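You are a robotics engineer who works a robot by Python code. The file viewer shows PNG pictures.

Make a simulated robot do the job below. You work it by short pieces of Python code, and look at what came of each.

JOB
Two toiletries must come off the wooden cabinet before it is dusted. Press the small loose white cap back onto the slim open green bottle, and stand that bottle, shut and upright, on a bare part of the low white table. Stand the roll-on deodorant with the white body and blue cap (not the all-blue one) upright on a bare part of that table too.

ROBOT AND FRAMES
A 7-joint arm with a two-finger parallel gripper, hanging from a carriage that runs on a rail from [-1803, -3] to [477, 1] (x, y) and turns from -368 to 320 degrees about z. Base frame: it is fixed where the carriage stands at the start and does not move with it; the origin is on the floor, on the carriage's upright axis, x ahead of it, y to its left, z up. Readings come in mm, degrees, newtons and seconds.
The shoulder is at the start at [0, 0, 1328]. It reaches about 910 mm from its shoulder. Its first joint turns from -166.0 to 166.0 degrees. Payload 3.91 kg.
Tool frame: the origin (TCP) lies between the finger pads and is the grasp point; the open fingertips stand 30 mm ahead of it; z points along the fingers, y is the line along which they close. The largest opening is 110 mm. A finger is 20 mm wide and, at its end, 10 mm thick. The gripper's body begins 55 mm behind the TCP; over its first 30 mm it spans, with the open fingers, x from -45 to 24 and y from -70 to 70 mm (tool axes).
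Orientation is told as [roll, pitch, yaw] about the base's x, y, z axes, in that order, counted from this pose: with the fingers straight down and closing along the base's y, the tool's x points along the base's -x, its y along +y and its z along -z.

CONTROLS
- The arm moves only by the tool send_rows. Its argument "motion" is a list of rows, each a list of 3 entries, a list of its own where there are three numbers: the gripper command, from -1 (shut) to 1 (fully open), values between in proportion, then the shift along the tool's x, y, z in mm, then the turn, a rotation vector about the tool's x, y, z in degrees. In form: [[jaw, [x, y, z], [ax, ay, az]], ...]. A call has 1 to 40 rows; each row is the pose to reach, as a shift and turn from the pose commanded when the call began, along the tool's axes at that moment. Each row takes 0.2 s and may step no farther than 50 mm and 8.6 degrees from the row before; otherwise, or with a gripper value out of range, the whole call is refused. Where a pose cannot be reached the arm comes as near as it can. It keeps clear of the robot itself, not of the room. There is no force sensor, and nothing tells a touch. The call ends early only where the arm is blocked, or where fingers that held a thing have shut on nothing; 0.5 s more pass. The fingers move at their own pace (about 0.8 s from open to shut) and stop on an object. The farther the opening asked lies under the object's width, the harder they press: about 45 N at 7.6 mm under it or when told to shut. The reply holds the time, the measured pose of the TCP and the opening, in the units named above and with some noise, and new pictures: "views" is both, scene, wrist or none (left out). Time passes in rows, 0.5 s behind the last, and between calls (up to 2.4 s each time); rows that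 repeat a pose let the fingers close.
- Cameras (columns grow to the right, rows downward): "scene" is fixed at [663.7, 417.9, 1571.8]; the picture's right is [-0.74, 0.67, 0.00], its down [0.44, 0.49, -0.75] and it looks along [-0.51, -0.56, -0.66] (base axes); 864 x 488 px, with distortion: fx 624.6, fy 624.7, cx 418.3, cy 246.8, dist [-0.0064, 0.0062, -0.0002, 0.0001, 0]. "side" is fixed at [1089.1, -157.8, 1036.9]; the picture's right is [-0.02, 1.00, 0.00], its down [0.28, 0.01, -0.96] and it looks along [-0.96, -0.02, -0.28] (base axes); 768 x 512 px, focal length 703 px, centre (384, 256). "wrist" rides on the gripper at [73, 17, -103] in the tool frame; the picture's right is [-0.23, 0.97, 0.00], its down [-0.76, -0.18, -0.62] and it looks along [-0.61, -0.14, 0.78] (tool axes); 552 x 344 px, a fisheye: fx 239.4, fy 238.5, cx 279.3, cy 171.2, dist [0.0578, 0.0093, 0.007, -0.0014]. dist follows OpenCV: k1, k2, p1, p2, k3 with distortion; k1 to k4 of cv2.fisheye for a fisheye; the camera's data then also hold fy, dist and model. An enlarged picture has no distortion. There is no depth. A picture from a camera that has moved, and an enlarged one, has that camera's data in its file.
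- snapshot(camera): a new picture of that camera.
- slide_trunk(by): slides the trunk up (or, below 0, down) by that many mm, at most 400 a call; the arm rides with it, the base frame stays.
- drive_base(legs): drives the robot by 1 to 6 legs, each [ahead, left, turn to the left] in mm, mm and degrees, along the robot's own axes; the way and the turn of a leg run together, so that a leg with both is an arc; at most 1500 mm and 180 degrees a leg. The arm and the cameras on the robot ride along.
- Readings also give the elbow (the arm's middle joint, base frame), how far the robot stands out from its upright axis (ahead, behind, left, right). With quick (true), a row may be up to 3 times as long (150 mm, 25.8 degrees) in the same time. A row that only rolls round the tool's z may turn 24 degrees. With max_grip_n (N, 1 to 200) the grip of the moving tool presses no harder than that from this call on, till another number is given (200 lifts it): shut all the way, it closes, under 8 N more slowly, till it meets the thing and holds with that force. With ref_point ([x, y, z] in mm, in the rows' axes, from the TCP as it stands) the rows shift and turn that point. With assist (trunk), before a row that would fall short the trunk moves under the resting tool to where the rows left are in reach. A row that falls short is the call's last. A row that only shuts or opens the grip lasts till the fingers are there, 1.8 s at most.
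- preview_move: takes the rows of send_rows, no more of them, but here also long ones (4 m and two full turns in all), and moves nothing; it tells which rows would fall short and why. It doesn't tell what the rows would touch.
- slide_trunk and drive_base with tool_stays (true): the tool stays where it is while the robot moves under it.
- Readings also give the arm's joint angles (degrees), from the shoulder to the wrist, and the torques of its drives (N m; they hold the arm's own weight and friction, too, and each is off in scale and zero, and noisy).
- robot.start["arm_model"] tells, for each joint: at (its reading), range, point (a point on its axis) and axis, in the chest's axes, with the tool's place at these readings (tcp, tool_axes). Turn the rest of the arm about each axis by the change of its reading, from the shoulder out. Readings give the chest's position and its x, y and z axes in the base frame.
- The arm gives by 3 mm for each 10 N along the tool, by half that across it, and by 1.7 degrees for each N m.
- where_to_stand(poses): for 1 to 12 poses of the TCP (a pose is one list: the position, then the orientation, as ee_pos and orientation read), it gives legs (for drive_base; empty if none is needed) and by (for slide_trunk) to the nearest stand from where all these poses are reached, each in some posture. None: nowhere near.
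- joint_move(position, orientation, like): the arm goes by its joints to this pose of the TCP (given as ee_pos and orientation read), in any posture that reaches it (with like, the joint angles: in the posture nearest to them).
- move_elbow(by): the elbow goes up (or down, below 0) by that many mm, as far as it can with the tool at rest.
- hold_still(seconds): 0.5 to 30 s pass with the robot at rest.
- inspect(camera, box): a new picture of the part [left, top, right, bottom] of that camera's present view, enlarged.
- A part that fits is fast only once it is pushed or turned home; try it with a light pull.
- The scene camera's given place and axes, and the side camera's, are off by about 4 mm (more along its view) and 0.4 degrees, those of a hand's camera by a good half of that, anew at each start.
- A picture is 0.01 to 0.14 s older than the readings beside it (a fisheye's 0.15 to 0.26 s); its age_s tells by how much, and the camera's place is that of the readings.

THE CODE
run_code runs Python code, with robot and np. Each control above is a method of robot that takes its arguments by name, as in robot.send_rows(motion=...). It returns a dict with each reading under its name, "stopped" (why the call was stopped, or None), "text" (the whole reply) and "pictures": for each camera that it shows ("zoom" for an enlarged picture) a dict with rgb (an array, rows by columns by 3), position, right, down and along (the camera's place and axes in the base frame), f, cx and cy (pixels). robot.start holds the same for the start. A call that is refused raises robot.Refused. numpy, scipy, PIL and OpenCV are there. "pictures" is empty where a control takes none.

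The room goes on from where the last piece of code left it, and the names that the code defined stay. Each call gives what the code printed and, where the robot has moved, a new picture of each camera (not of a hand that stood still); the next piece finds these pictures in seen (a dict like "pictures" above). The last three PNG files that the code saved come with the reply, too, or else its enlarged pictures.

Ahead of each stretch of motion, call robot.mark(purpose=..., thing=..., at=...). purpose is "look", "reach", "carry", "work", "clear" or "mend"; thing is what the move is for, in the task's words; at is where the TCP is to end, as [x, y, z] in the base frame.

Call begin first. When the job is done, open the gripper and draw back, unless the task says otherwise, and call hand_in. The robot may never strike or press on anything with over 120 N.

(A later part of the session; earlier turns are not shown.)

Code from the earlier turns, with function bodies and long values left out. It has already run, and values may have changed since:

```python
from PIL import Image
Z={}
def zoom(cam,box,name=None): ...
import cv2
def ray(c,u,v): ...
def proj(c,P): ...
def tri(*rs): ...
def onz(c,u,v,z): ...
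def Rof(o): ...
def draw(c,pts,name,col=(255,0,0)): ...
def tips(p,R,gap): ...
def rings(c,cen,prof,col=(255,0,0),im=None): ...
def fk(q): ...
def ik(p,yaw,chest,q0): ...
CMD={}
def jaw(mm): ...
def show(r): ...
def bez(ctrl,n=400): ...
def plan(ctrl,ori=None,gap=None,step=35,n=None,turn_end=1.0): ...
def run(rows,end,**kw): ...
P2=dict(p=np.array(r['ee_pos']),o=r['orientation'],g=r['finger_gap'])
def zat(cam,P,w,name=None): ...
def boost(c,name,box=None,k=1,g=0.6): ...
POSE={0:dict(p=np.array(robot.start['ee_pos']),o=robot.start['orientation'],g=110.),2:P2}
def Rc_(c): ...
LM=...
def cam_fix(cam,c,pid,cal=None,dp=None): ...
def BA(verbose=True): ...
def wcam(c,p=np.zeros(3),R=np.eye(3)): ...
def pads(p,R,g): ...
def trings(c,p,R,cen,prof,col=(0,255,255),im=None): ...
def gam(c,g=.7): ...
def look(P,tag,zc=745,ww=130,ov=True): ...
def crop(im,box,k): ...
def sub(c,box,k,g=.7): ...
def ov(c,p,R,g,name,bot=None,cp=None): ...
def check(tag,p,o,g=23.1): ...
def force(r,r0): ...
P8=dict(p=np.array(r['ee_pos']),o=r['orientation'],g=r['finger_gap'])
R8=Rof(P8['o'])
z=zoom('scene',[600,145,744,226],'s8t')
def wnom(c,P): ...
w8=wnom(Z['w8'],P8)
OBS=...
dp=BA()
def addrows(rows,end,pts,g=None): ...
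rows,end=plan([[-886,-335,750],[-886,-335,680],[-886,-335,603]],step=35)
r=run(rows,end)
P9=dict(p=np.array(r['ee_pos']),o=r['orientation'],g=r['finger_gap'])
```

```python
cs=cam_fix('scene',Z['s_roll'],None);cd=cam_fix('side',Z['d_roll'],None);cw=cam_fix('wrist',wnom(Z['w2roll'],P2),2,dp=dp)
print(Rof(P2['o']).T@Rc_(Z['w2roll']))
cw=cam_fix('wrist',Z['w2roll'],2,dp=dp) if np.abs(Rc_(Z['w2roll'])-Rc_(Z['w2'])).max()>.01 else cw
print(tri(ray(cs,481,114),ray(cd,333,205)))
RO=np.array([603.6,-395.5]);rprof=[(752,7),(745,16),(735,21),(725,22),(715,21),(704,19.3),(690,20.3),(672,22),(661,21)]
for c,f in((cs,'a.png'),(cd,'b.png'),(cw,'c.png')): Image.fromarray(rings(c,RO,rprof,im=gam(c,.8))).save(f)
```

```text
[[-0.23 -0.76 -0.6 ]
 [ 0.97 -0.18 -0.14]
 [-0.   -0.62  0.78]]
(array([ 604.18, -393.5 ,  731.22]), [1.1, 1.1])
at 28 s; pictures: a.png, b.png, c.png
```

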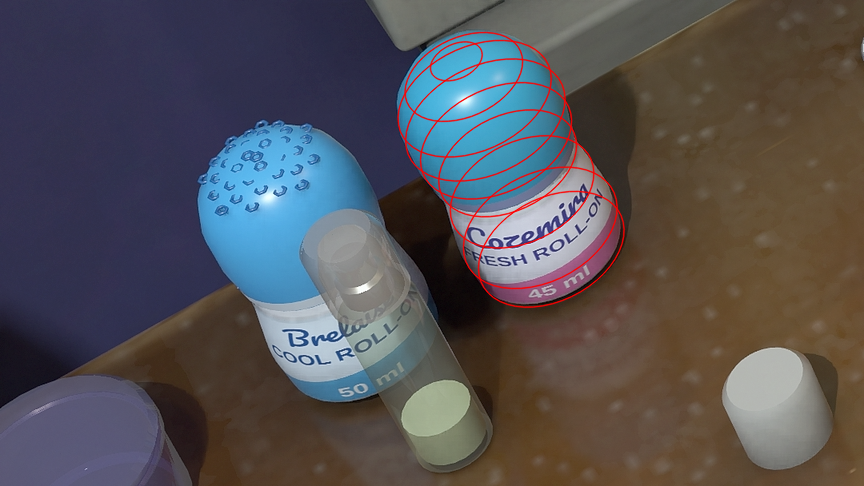

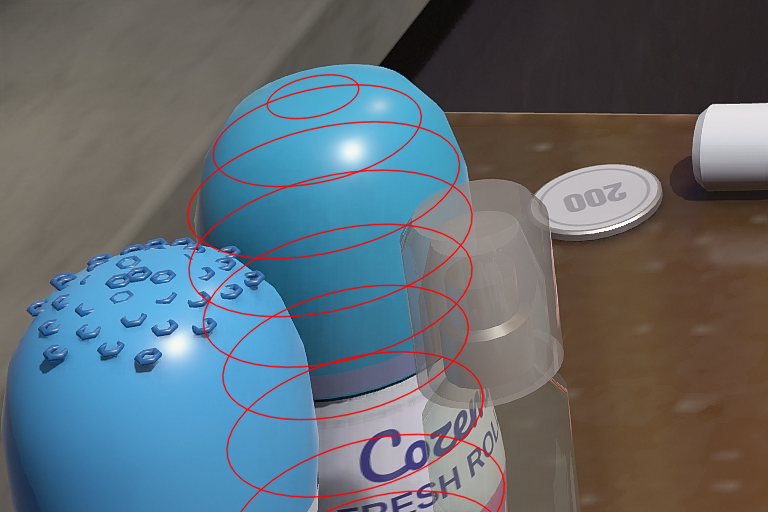

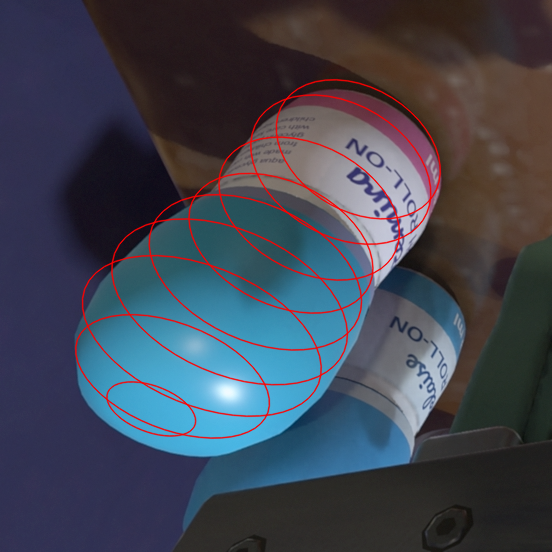

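```python
robot.mark(purpose='clear',thing='slim green bottle, shut',at=[-760,-395,800])
g0=CMD['g'];CMD['g']=45
rows,end=plan([CMD['p']+[0,0,110],CMD['p']+[10,-5,180],[-760,-395,800]],ori=[0,0,0],gap=70,step=42)
rows=[[jaw(45),[0,0,0],[0,0,0]]]+rows
print(robot.preview_move(motion=rows)['text'])
r=run(rows,end)
boost(zat('side',[-885,-337,545],128,'d10'),'a.png',[260,110,510,400],3,.8)
```

```text
every row is in reach
{'stopped': None, 'time_s': 31.3, 'ee_pos': [-761.0, -394.0, 799.6], 'orientation': [0.0, -0.2, 0.4], 'finger_gap': 68.1, 'joint angles': [-65.0, -21.2, 109.2, 89.7, 20.2, -96.4, -44.7], 'joint torques': [0.19, -8.87, 1.29, 7.96, 0.12, -0.15, -0.08], 'robot x, y, heading': [-971.0, -1.8, -1.7], 'chest position': [-968.8, -0.9, 1328.3]}
cmd [-760. -395.  800.] meas-cmd [-1.   1.  -0.4]
at 31 s; pictures: scene, wrist, side, a.png
```

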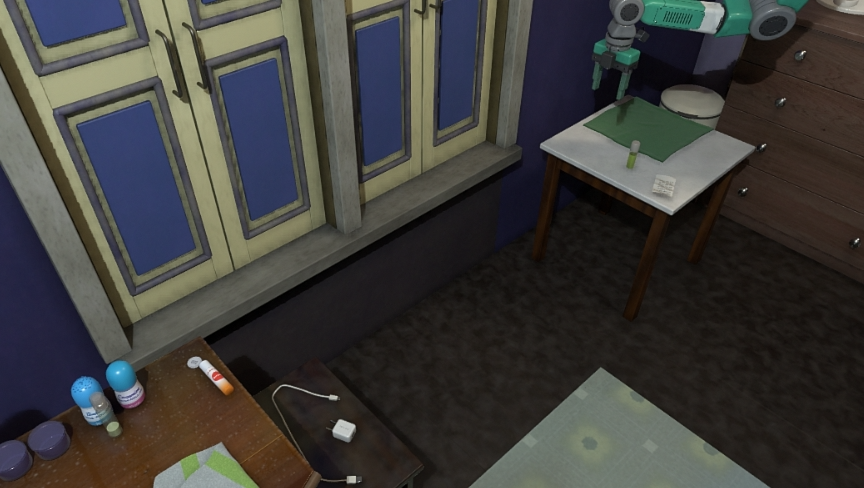

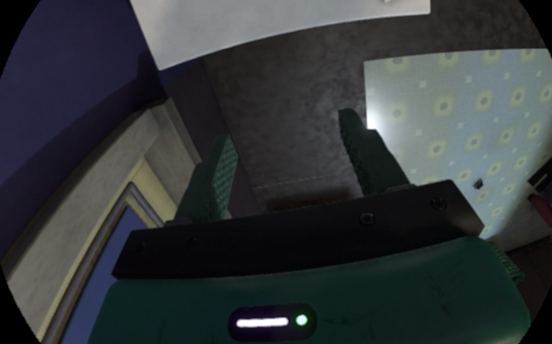

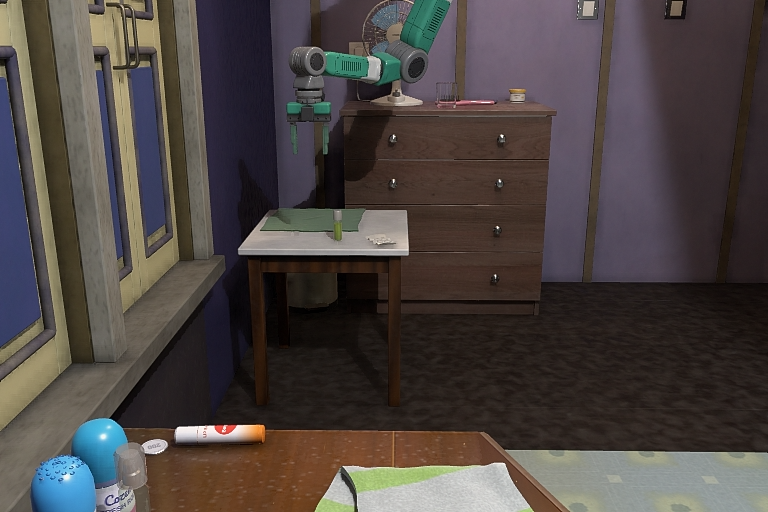

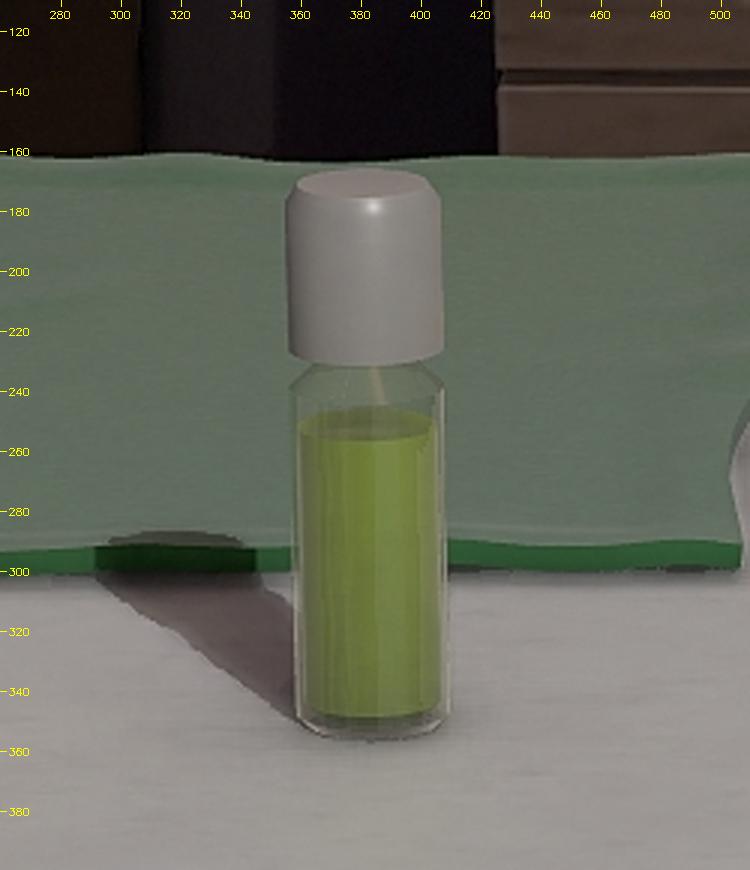

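```python
robot.mark(purpose='reach',thing='roll-on deodorant with white body and blue cap',at=[604,-395,712])
r=robot.drive_base(legs=[[580-r['ee_pos'][0],0,0]]);show(r)
P11=dict(p=np.array(r['ee_pos']),o=r['orientation'],g=r['finger_gap']);R11=Rof(P11['o'])
CMD.update(p=P11['p'].copy(),R=Rof([0,0,P11['o'][2]]))
RO=np.array([604.3,-394.7]);rprof=[(754,7),(747,16),(728,21.3),(702,19),(672,21.5)]
for cam,w,n,f,zc_ in(('side',200,'d11','a.png',760),('scene',144,'s11','b.png',740),('wrist',170,'w11','c.png',740)):
    z=zat(cam,[600,-395,zc_],w,n);c=wcam(z,P11['p'],R11) if cam=='wrist' else cam_fix(cam,z,None)
    im=rings(c,RO,rprof,im=gam(z,.8))
    for u,v in proj(c,pads(P11['p'],R11,P11['g'])): cv2.drawMarker(im,(int(round(u)),int(round(v))),(255,255,0),cv2.MARKER_CROSS,7,1)
    Image.fromarray(im).save(f)
```

```text
{'stopped': None, 'time_s': 37.9, 'ee_pos': [515.6, -399.8, 801.1], 'orientation': [-0.1, -0.2, -2.0], 'finger_gap': 68.1, 'joint angles': [-65.0, -21.2, 109.2, 89.7, 20.2, -96.4, -44.7], 'joint torques': [0.16, -9.05, 1.66, 7.51, 0.16, -0.19, -0.1], 'robot x, y, heading': [324.2, -0.8, -3.9], 'chest position': [322.9, -0.8, 1327.9]}
at 38 s; pictures: scene, wrist, side, a.png, b.png, c.png
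```

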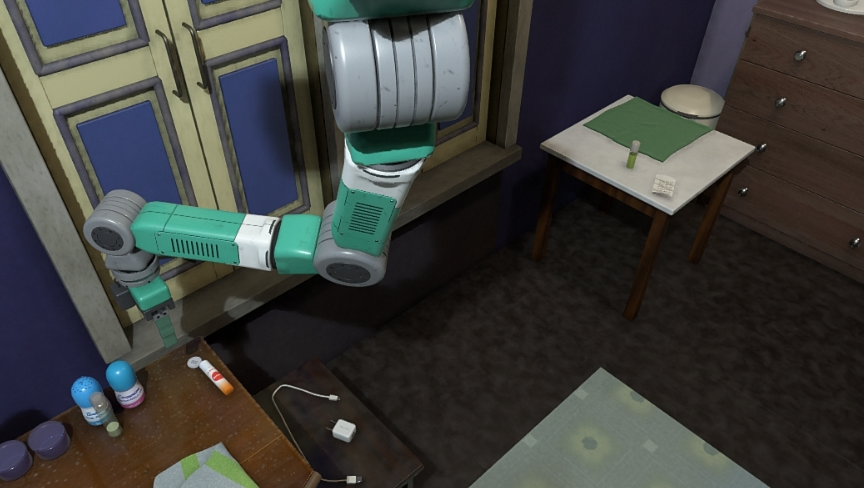

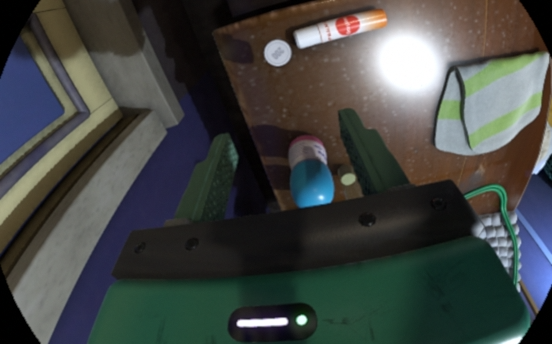

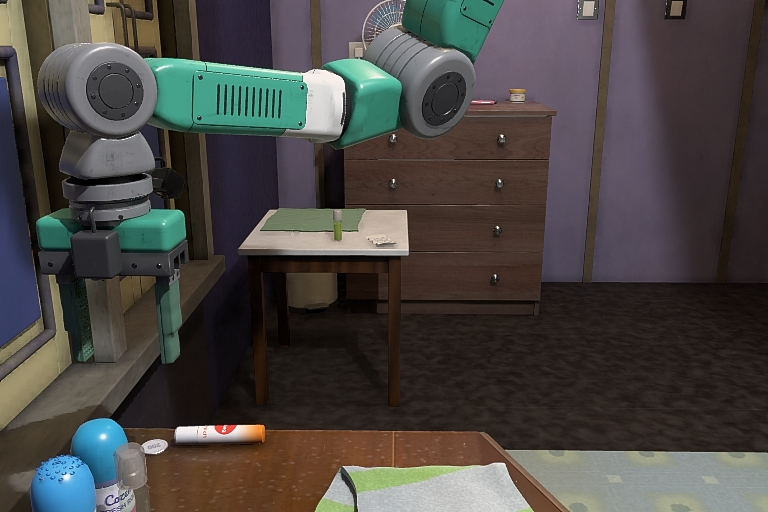

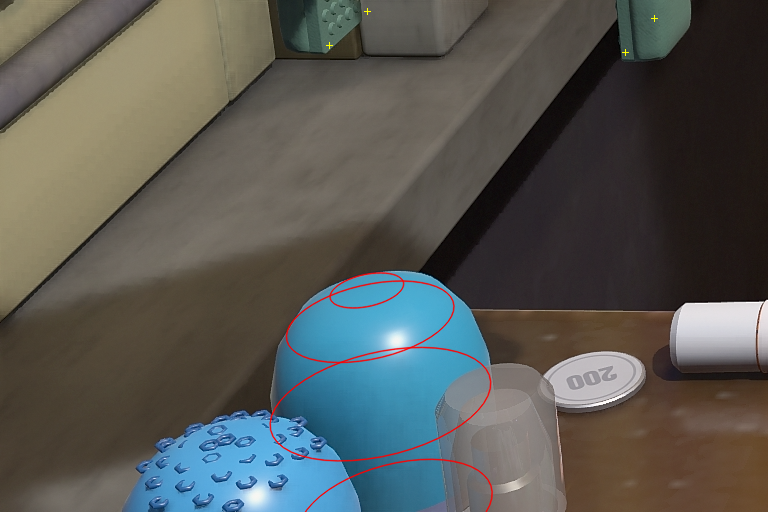

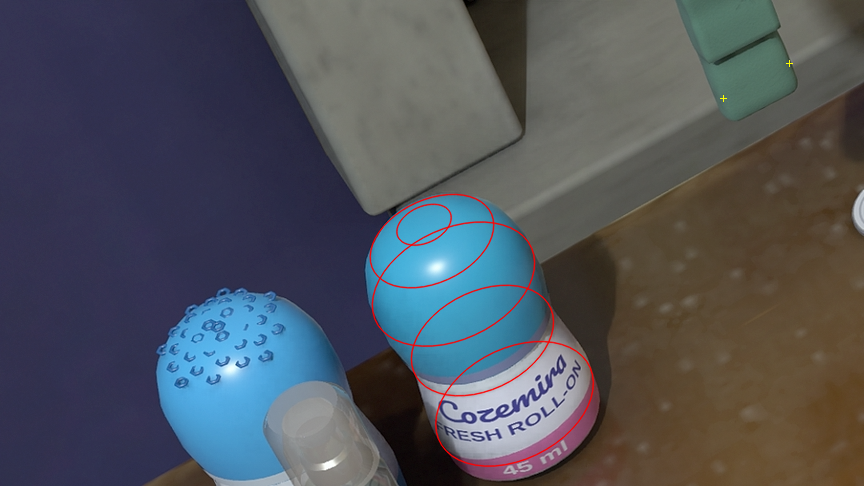

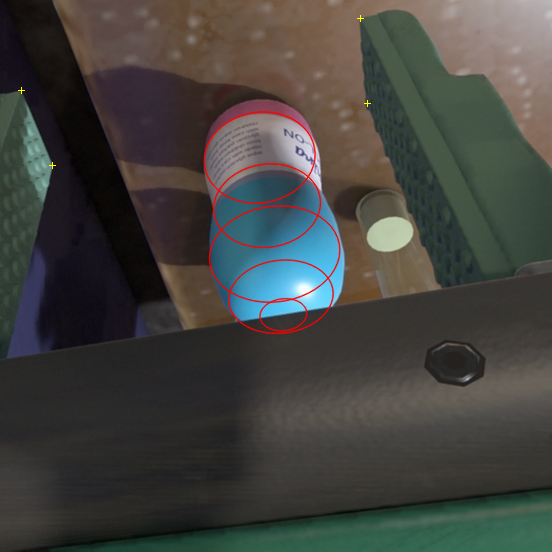

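```python
tgt=np.array([604.3,-394.0,713.5])
rows,end=plan([[595,-394.0,790],tgt],step=28)
print(robot.preview_move(motion=rows)['text'])
addrows(rows,end,[tgt],g=0)
r=run(rows,end,max_grip_n=28)
P12=dict(p=np.array(r['ee_pos']),o=r['orientation'],g=r['finger_gap']);R12=Rof(P12['o'])
for cam,w,n,f,zc_ in(('side',200,'d12','a.png',740),('scene',144,'s12','b.png',700),('wrist',200,'w12','c.png',710)):
    z=zat(cam,[604,-395,zc_],w,n);c=wcam(z,P12['p'],R12) if cam=='wrist' else cam_fix(cam,z,None)
    Image.fromarray(rings(c,RO,rprof,im=gam(z,.8))).save(f)
```

```text
every row is in reach
{'stopped': None, 'time_s': 41.3, 'ee_pos': [605.1, -393.7, 712.3], 'orientation': [0.0, -0.1, -2.0], 'finger_gap': 40.7, 'joint angles': [-90.6, -28.8, 113.9, 63.7, 26.9, -77.6, -34.1], 'joint torques': [-0.22, -12.4, 2.17, 6.53, -0.03, -0.19, -0.06], 'robot x, y, heading': [324.4, -0.8, -3.9], 'chest position': [323.1, -0.7, 1327.7]}
cmd [ 604.3 -394.   713.5] meas-cmd [ 0.8  0.3 -1.2]
at 41 s; pictures: scene, wrist, side, a.png, b.png, c.png
```

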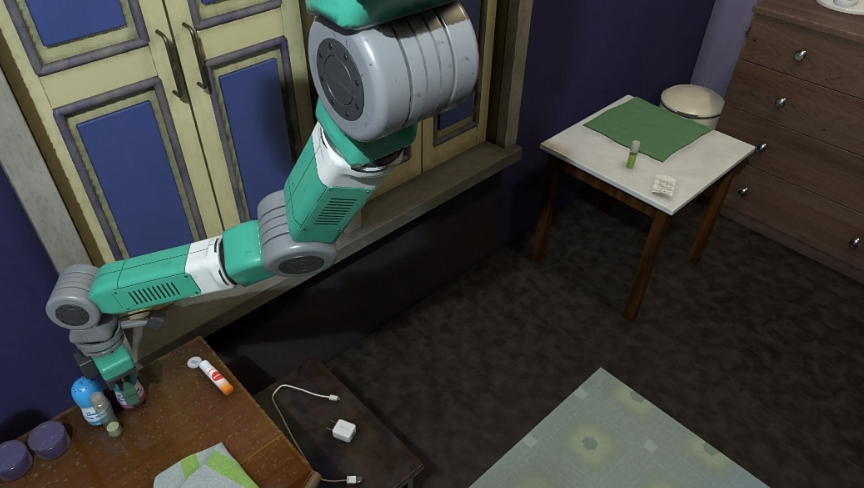

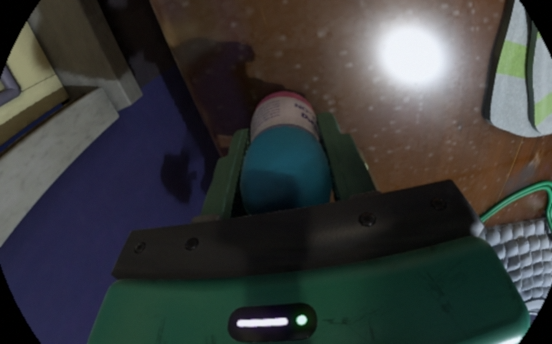

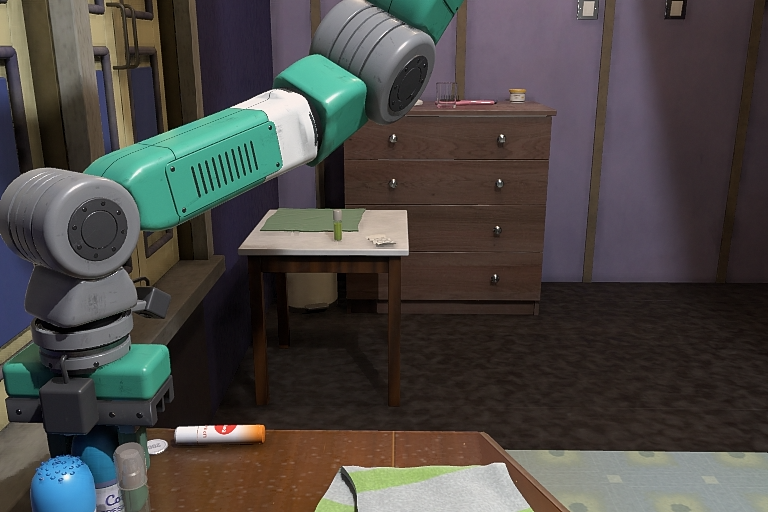

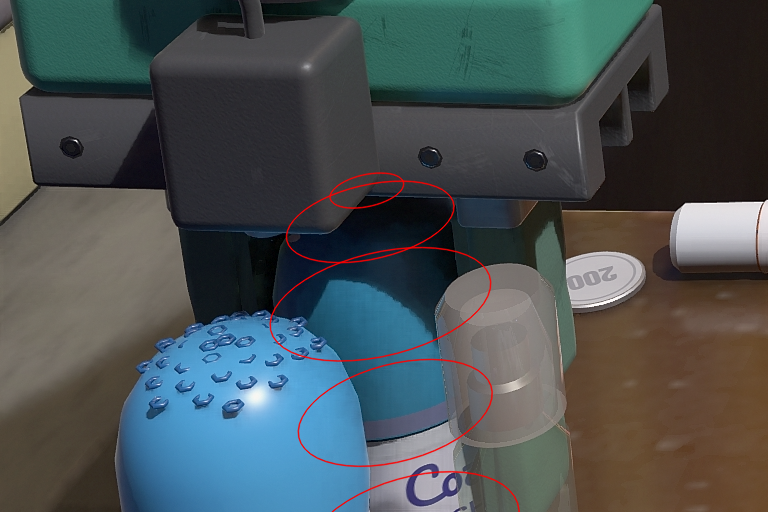

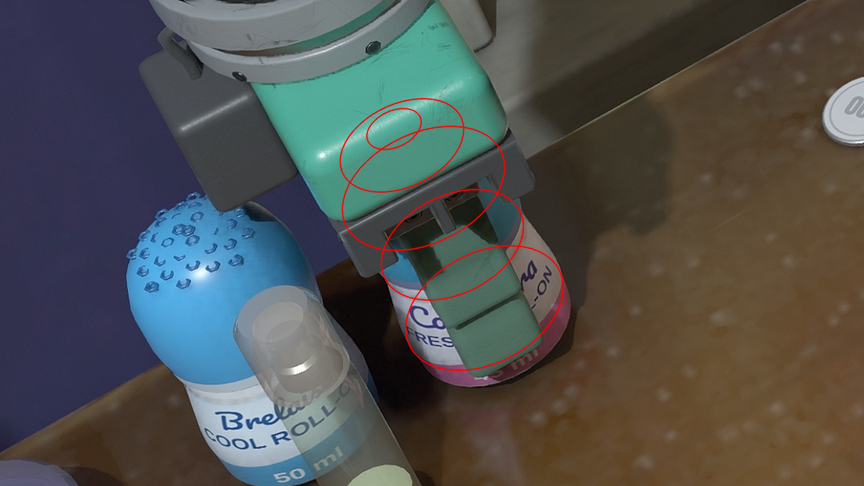

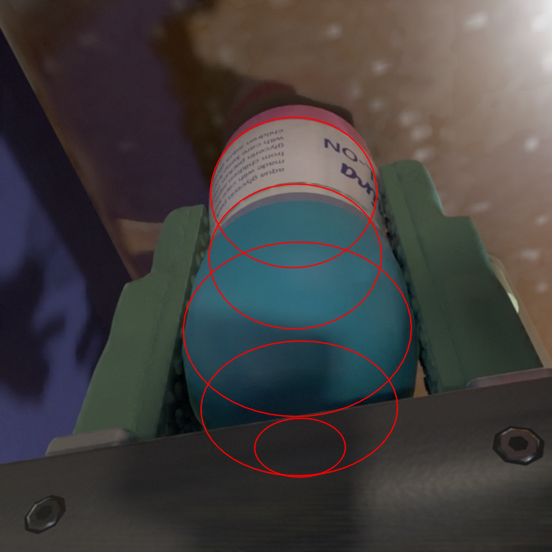

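```python
robot.mark(purpose='carry',thing='roll-on deodorant with white body and blue cap',at=[-886,-455,552])
rows,end=plan([CMD['p']+[-3,0,38],[530,-445,765]],step=28)
r=run(rows,end)
assert r['stopped'] is None and r['finger_gap']>37
wl=robot.snapshot(camera='wrist')['pictures']['wrist']
Image.fromarray(wl['rgb']).save('a.png')
r=robot.drive_base(legs=[[-876-r['ee_pos'][0],0,0]]);show(r)
P13=dict(p=np.array(r['ee_pos']),o=r['orientation'],g=r['finger_gap']);R13=Rof(P13['o'])
print(r['elbow'],r['stands out'])
boost(zat('side',P13['p']-[0,0,10],128,'d13'),'b.png',[260,110,510,400],3,.8)
boost(zat('scene',P13['p']-[0,0,10],144,'s13'),'c.png',g=.8)
```

```text
{'stopped': None, 'time_s': 43.2, 'ee_pos': [529.5, -446.8, 763.0], 'orientation': [0.0, -0.1, -2.0], 'finger_gap': 40.7, 'joint angles': [-76.9, -29.4, 113.9, 72.8, 26.8, -86.0, -43.7], 'joint torques': [-0.15, -12.81, 2.16, 7.23, -0.01, -0.14, -0.05], 'robot x, y, heading': [324.4, -0.8, -3.9], 'chest position': [323.1, -0.7, 1327.8]}
cmd [ 530. -445.  765.] meas-cmd [-0.5 -1.8 -2. ]
{'stopped': None, 'time_s': 50.3, 'ee_pos': [-883.8, -450.3, 763.1], 'orientation': [-0.1, 0.0, -2.7], 'finger_gap': 40.7, 'joint angles': [-77.0, -29.4, 113.9, 72.8, 26.8, -86.0, -43.7], 'joint torques': [-0.23, -12.39, 2.8, 6.29, 0.12, -0.33, 0.01], 'robot x, y, heading': [-1082.0, -1.8, -4.4], 'chest position': [-1085.4, -2.1, 1327.9]}
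[-1110.4, -193.1, 1023.0] [291.0, 94.0, 94.0, 488.0]
at 50 s; pictures: scene, wrist, side, a.png, b.png, c.png
```

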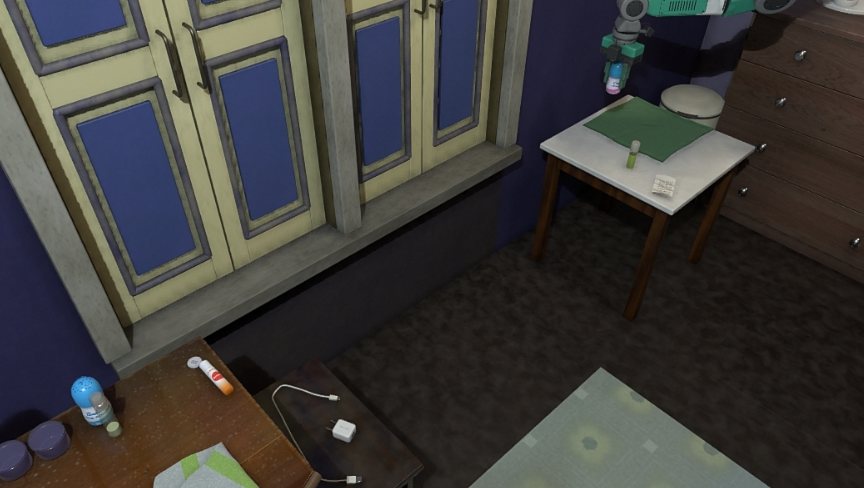

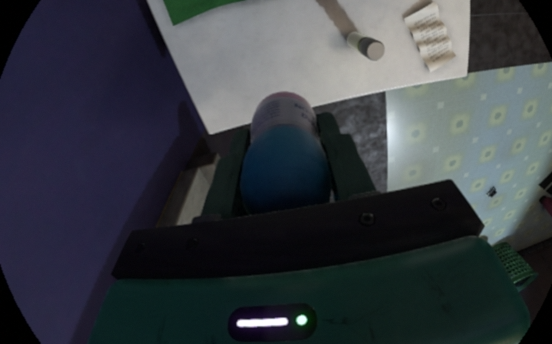

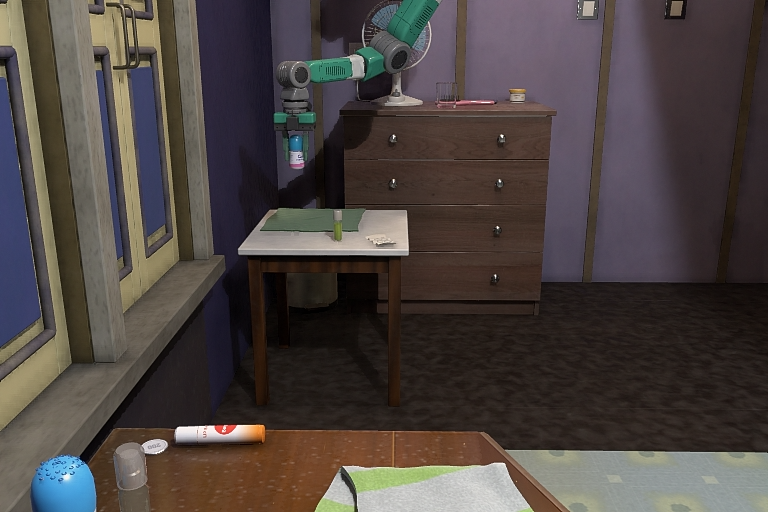

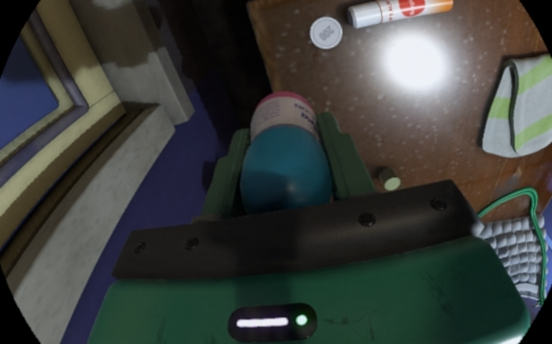

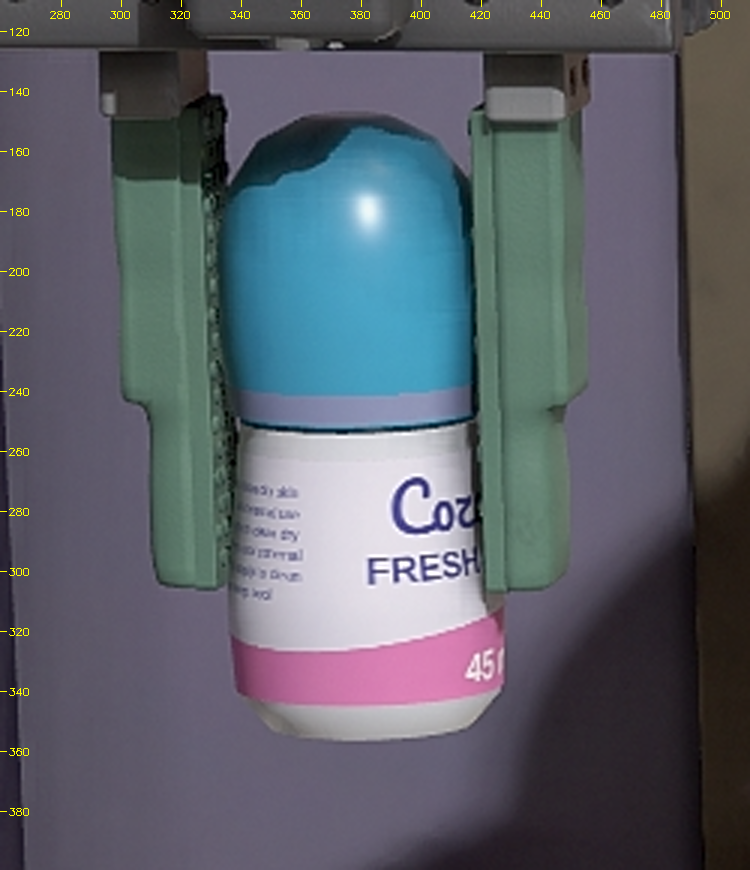

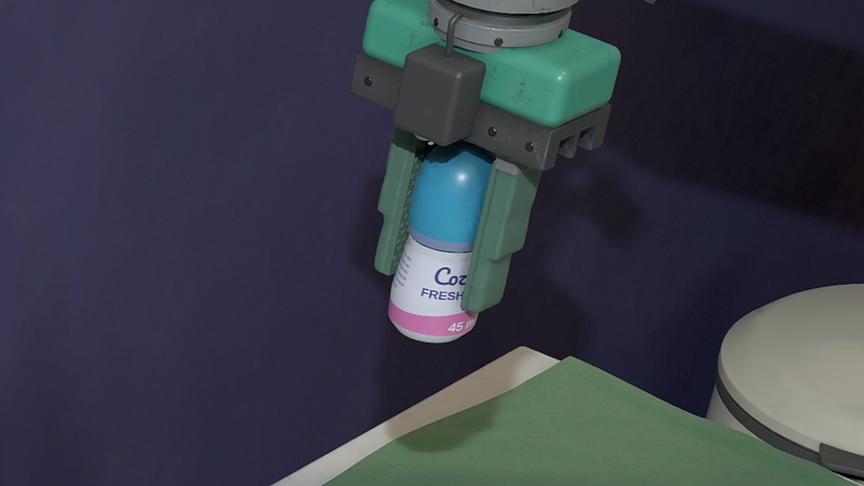

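```python
robot.mark(purpose='carry',thing='roll-on deodorant with white body and blue cap',at=[-884,-450,552])
r=robot.slide_trunk(by=-185);show(r)
assert r['stopped'] is None and r['finger_gap']>37
p=np.array(r['ee_pos']);pe=P13['p']-[0,0,185]
if abs(p[2]-pe[2])<2.5: p=(p+pe)/2
CMD.update(p=p,R=Rof([0,0,r['orientation'][2]]))
rf=r
rows,end=plan([[p[0],p[1],550.7]],n=7)
r=run(rows,end);print('force',force(r,rf))
P14=dict(p=np.array(r['ee_pos']),o=r['orientation'],g=r['finger_gap'])
boost(zat('side',P14['p']-[0,0,10],128,'d14'),'a.png',[260,110,510,400],3,.8)
boost(zat('scene',P14['p']-[0,0,10],144,'s14'),'b.png',g=.8)
```

```text
{'stopped': None, 'time_s': 53.1, 'ee_pos': [-884.7, -450.2, 579.1], 'orientation': [-0.1, 0.0, -2.7], 'finger_gap': 40.7, 'joint angles': [-76.8, -29.4, 113.7, 73.0, 26.9, -86.1, -43.6], 'joint torques': [-0.43, -13.05, 2.52, 5.97, 0.16, -0.14, -0.1], 'robot x, y, heading': [-1082.2, -1.7, -4.4], 'chest position': [-1086.1, -1.1, 1142.9]}
{'stopped': None, 'time_s': 54.7, 'ee_pos': [-886.0, -449.3, 550.9], 'orientation': [-0.1, 0.0, -2.7], 'finger_gap': 40.7, 'joint angles': [-78.7, -29.9, 113.4, 67.5, 27.6, -81.3, -43.9], 'joint torques': [-0.32, -12.38, 1.82, 5.84, -0.06, -0.16, 0.07], 'robot x, y, heading': [-1082.2, -1.7, -4.4], 'chest position': [-1086.2, -0.9, 1143.0]}
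cmd [-884.25 -450.25  550.7 ] meas-cmd [-1.75  0.95  0.2 ]
force [-0.16  0.6  -0.91]
at 55 s; pictures: scene, wrist, side, a.png, b.png
```

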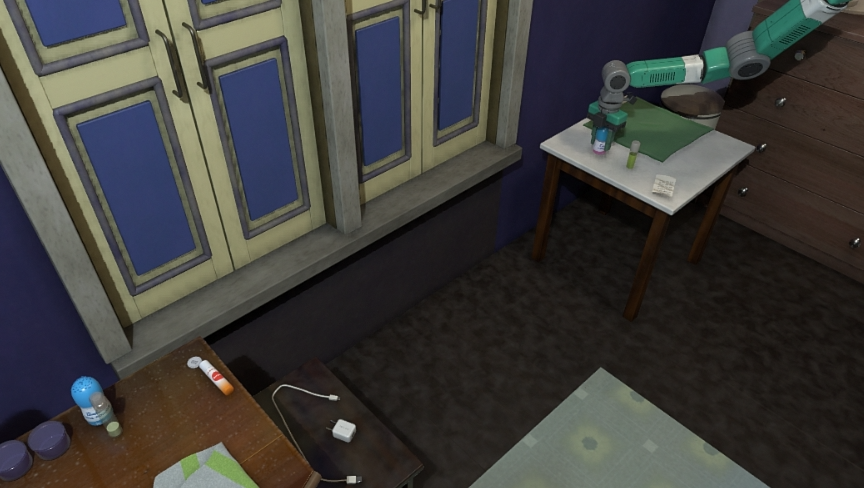

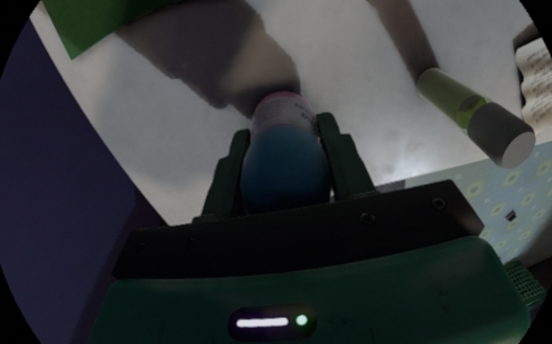

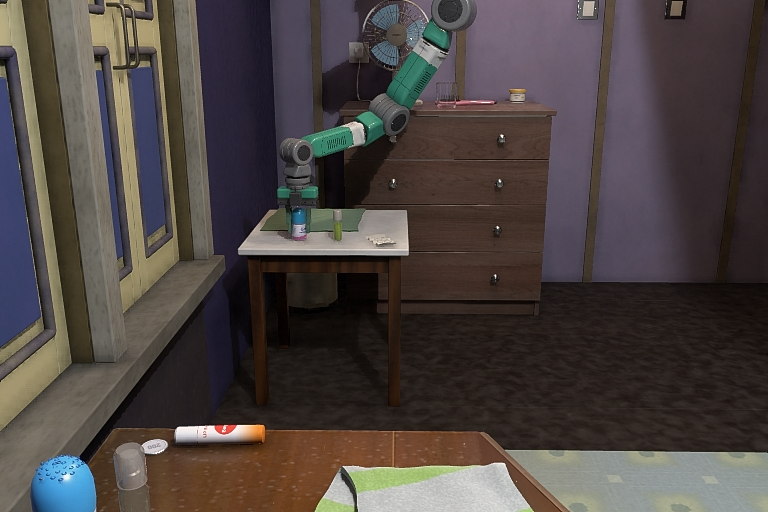

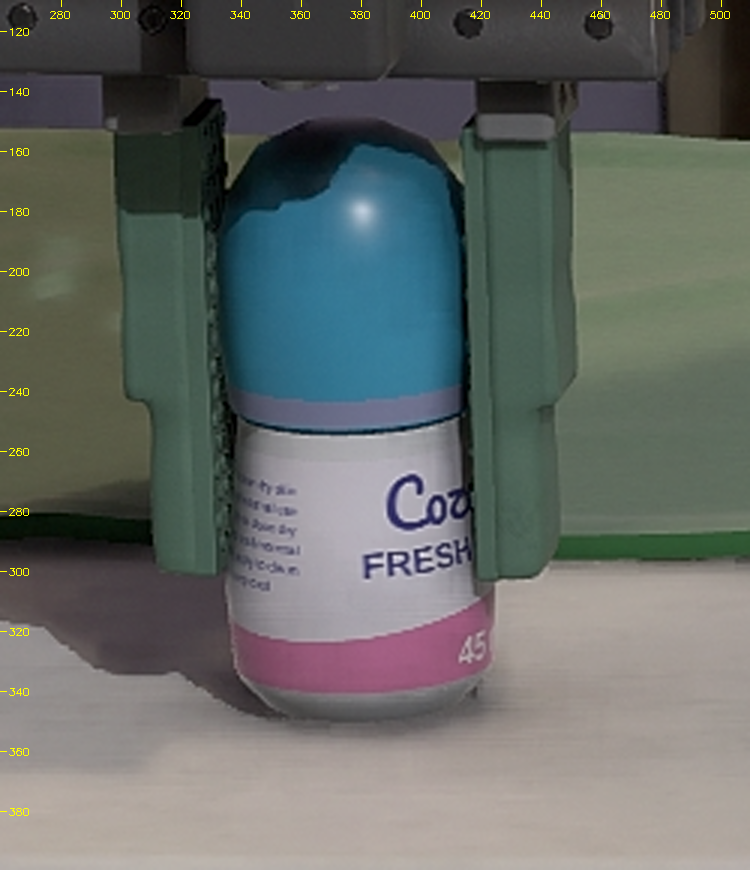

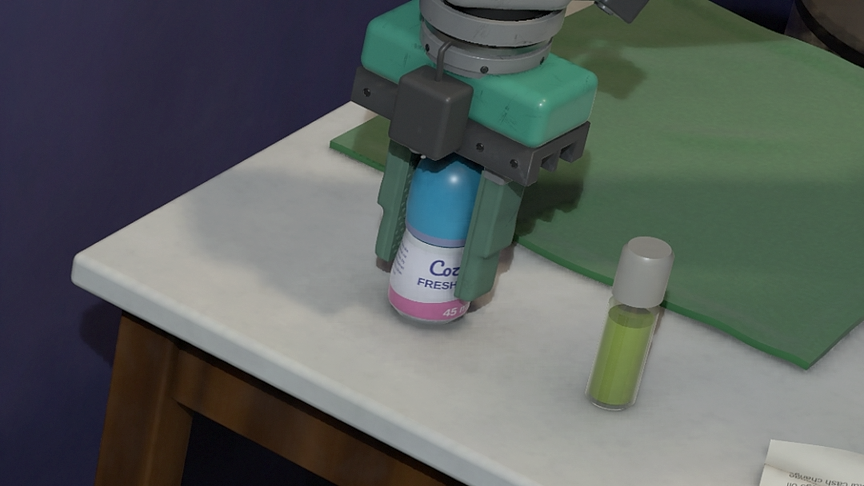

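```python
robot.mark(purpose='clear',thing='roll-on deodorant with white body and blue cap',at=[-884,-450,700])
CMD['g']=72
rows,end=plan([[CMD['p'][0],CMD['p'][1],700]],gap=110,step=35)
rows=[[-1,[0,0,1],[0,0,0]],[jaw(72),[0,0,1],[0,0,0]]]+rows
print(robot.preview_move(motion=rows)['text'])
r=run(rows,end)
boost(zat('side',[-885,-395,545],128,'d15'),'a.png',g=.8)
boost(zoom('scene',[520,80,800,238],'s15'),'b.png',g=.9)
boost(zoom('scene',[40,330,320,488],'s15c'),'c.png',g=1)
```

```text
every row is in reach
{'stopped': None, 'time_s': 57.1, 'ee_pos': [-884.9, -448.8, 698.0], 'orientation': [0.0, -0.3, -2.7], 'finger_gap': 108.0, 'joint angles': [-73.6, -32.5, 115.4, 90.9, 30.2, -103.9, -39.4], 'joint torques': [0.06, -12.87, 3.29, 7.13, 0.15, -0.25, -0.09], 'robot x, y, heading': [-1082.2, -1.7, -4.4], 'chest position': [-1086.2, -1.0, 1142.9]}
cmd [-884.25 -450.25  700.  ] meas-cmd [-0.65  1.45 -2.  ]
at 57 s; pictures: scene, wrist, side, a.png, b.png, c.png
```

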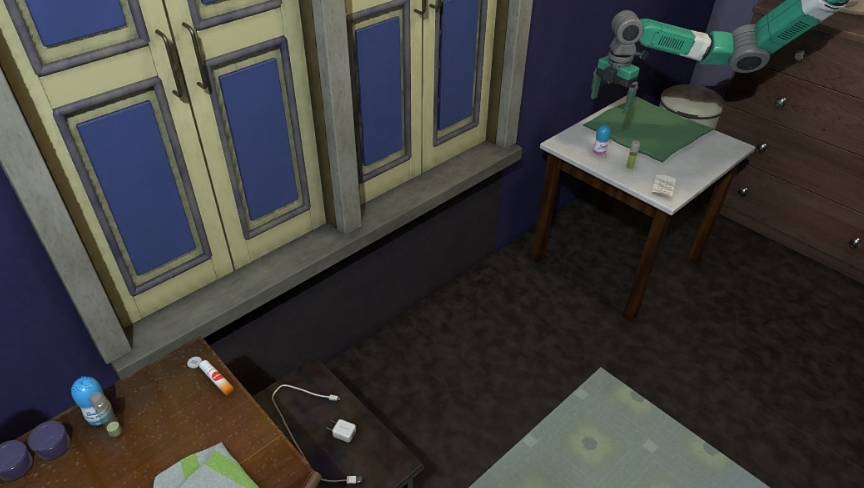

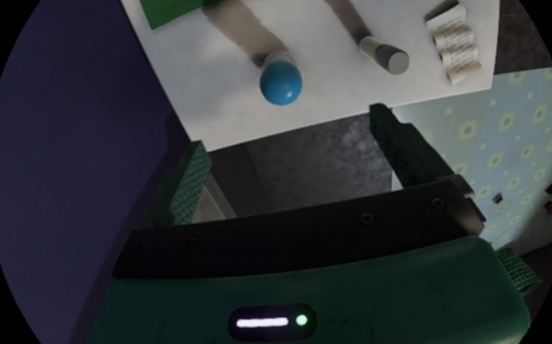

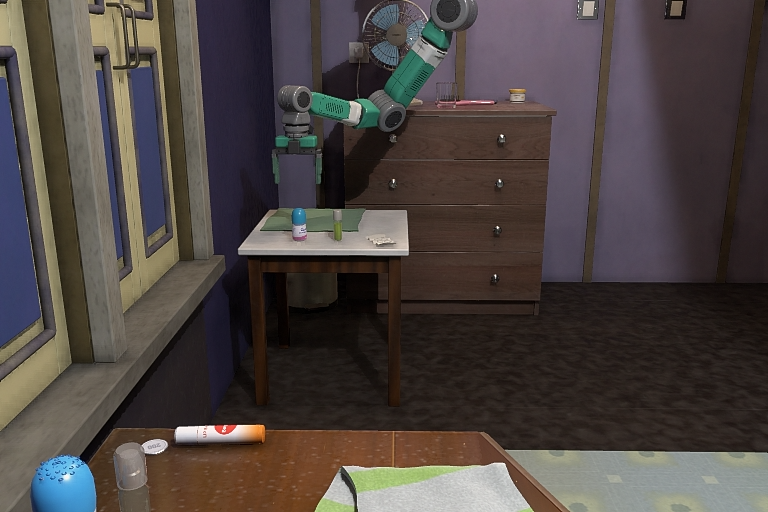

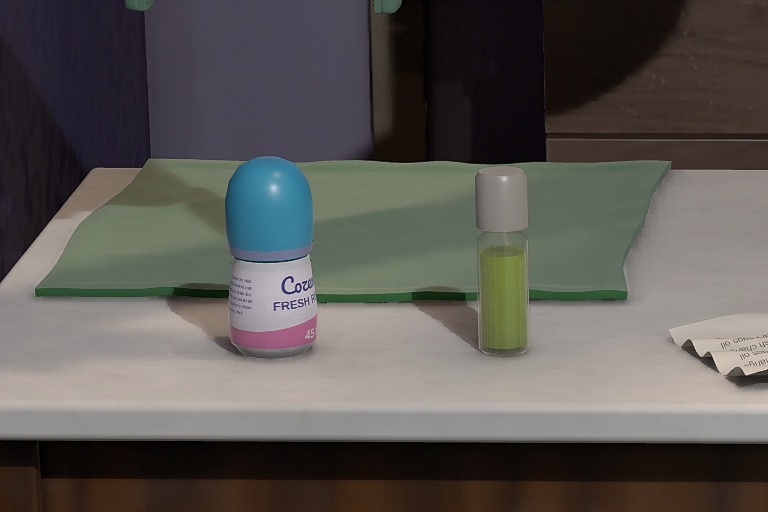

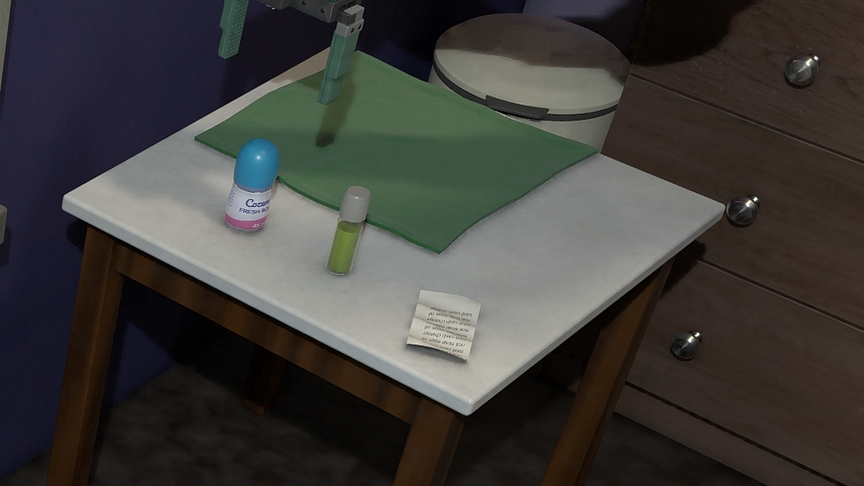

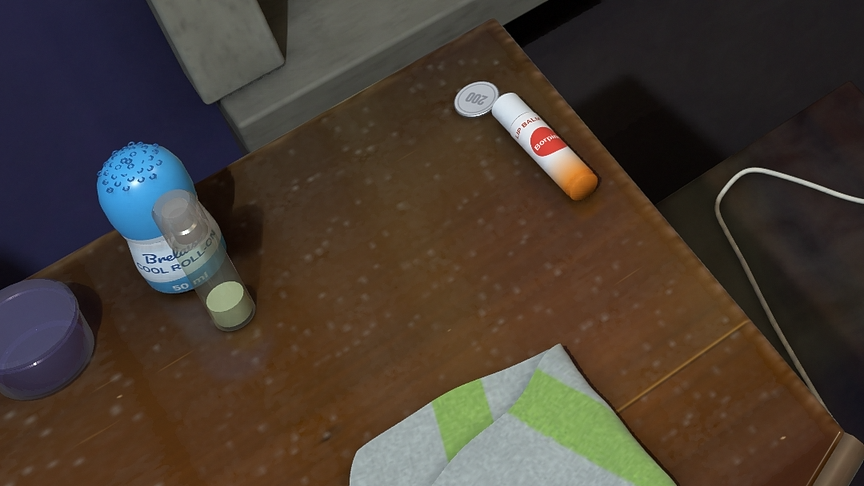

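Request:
hand_in()

```text
Handed in.
```

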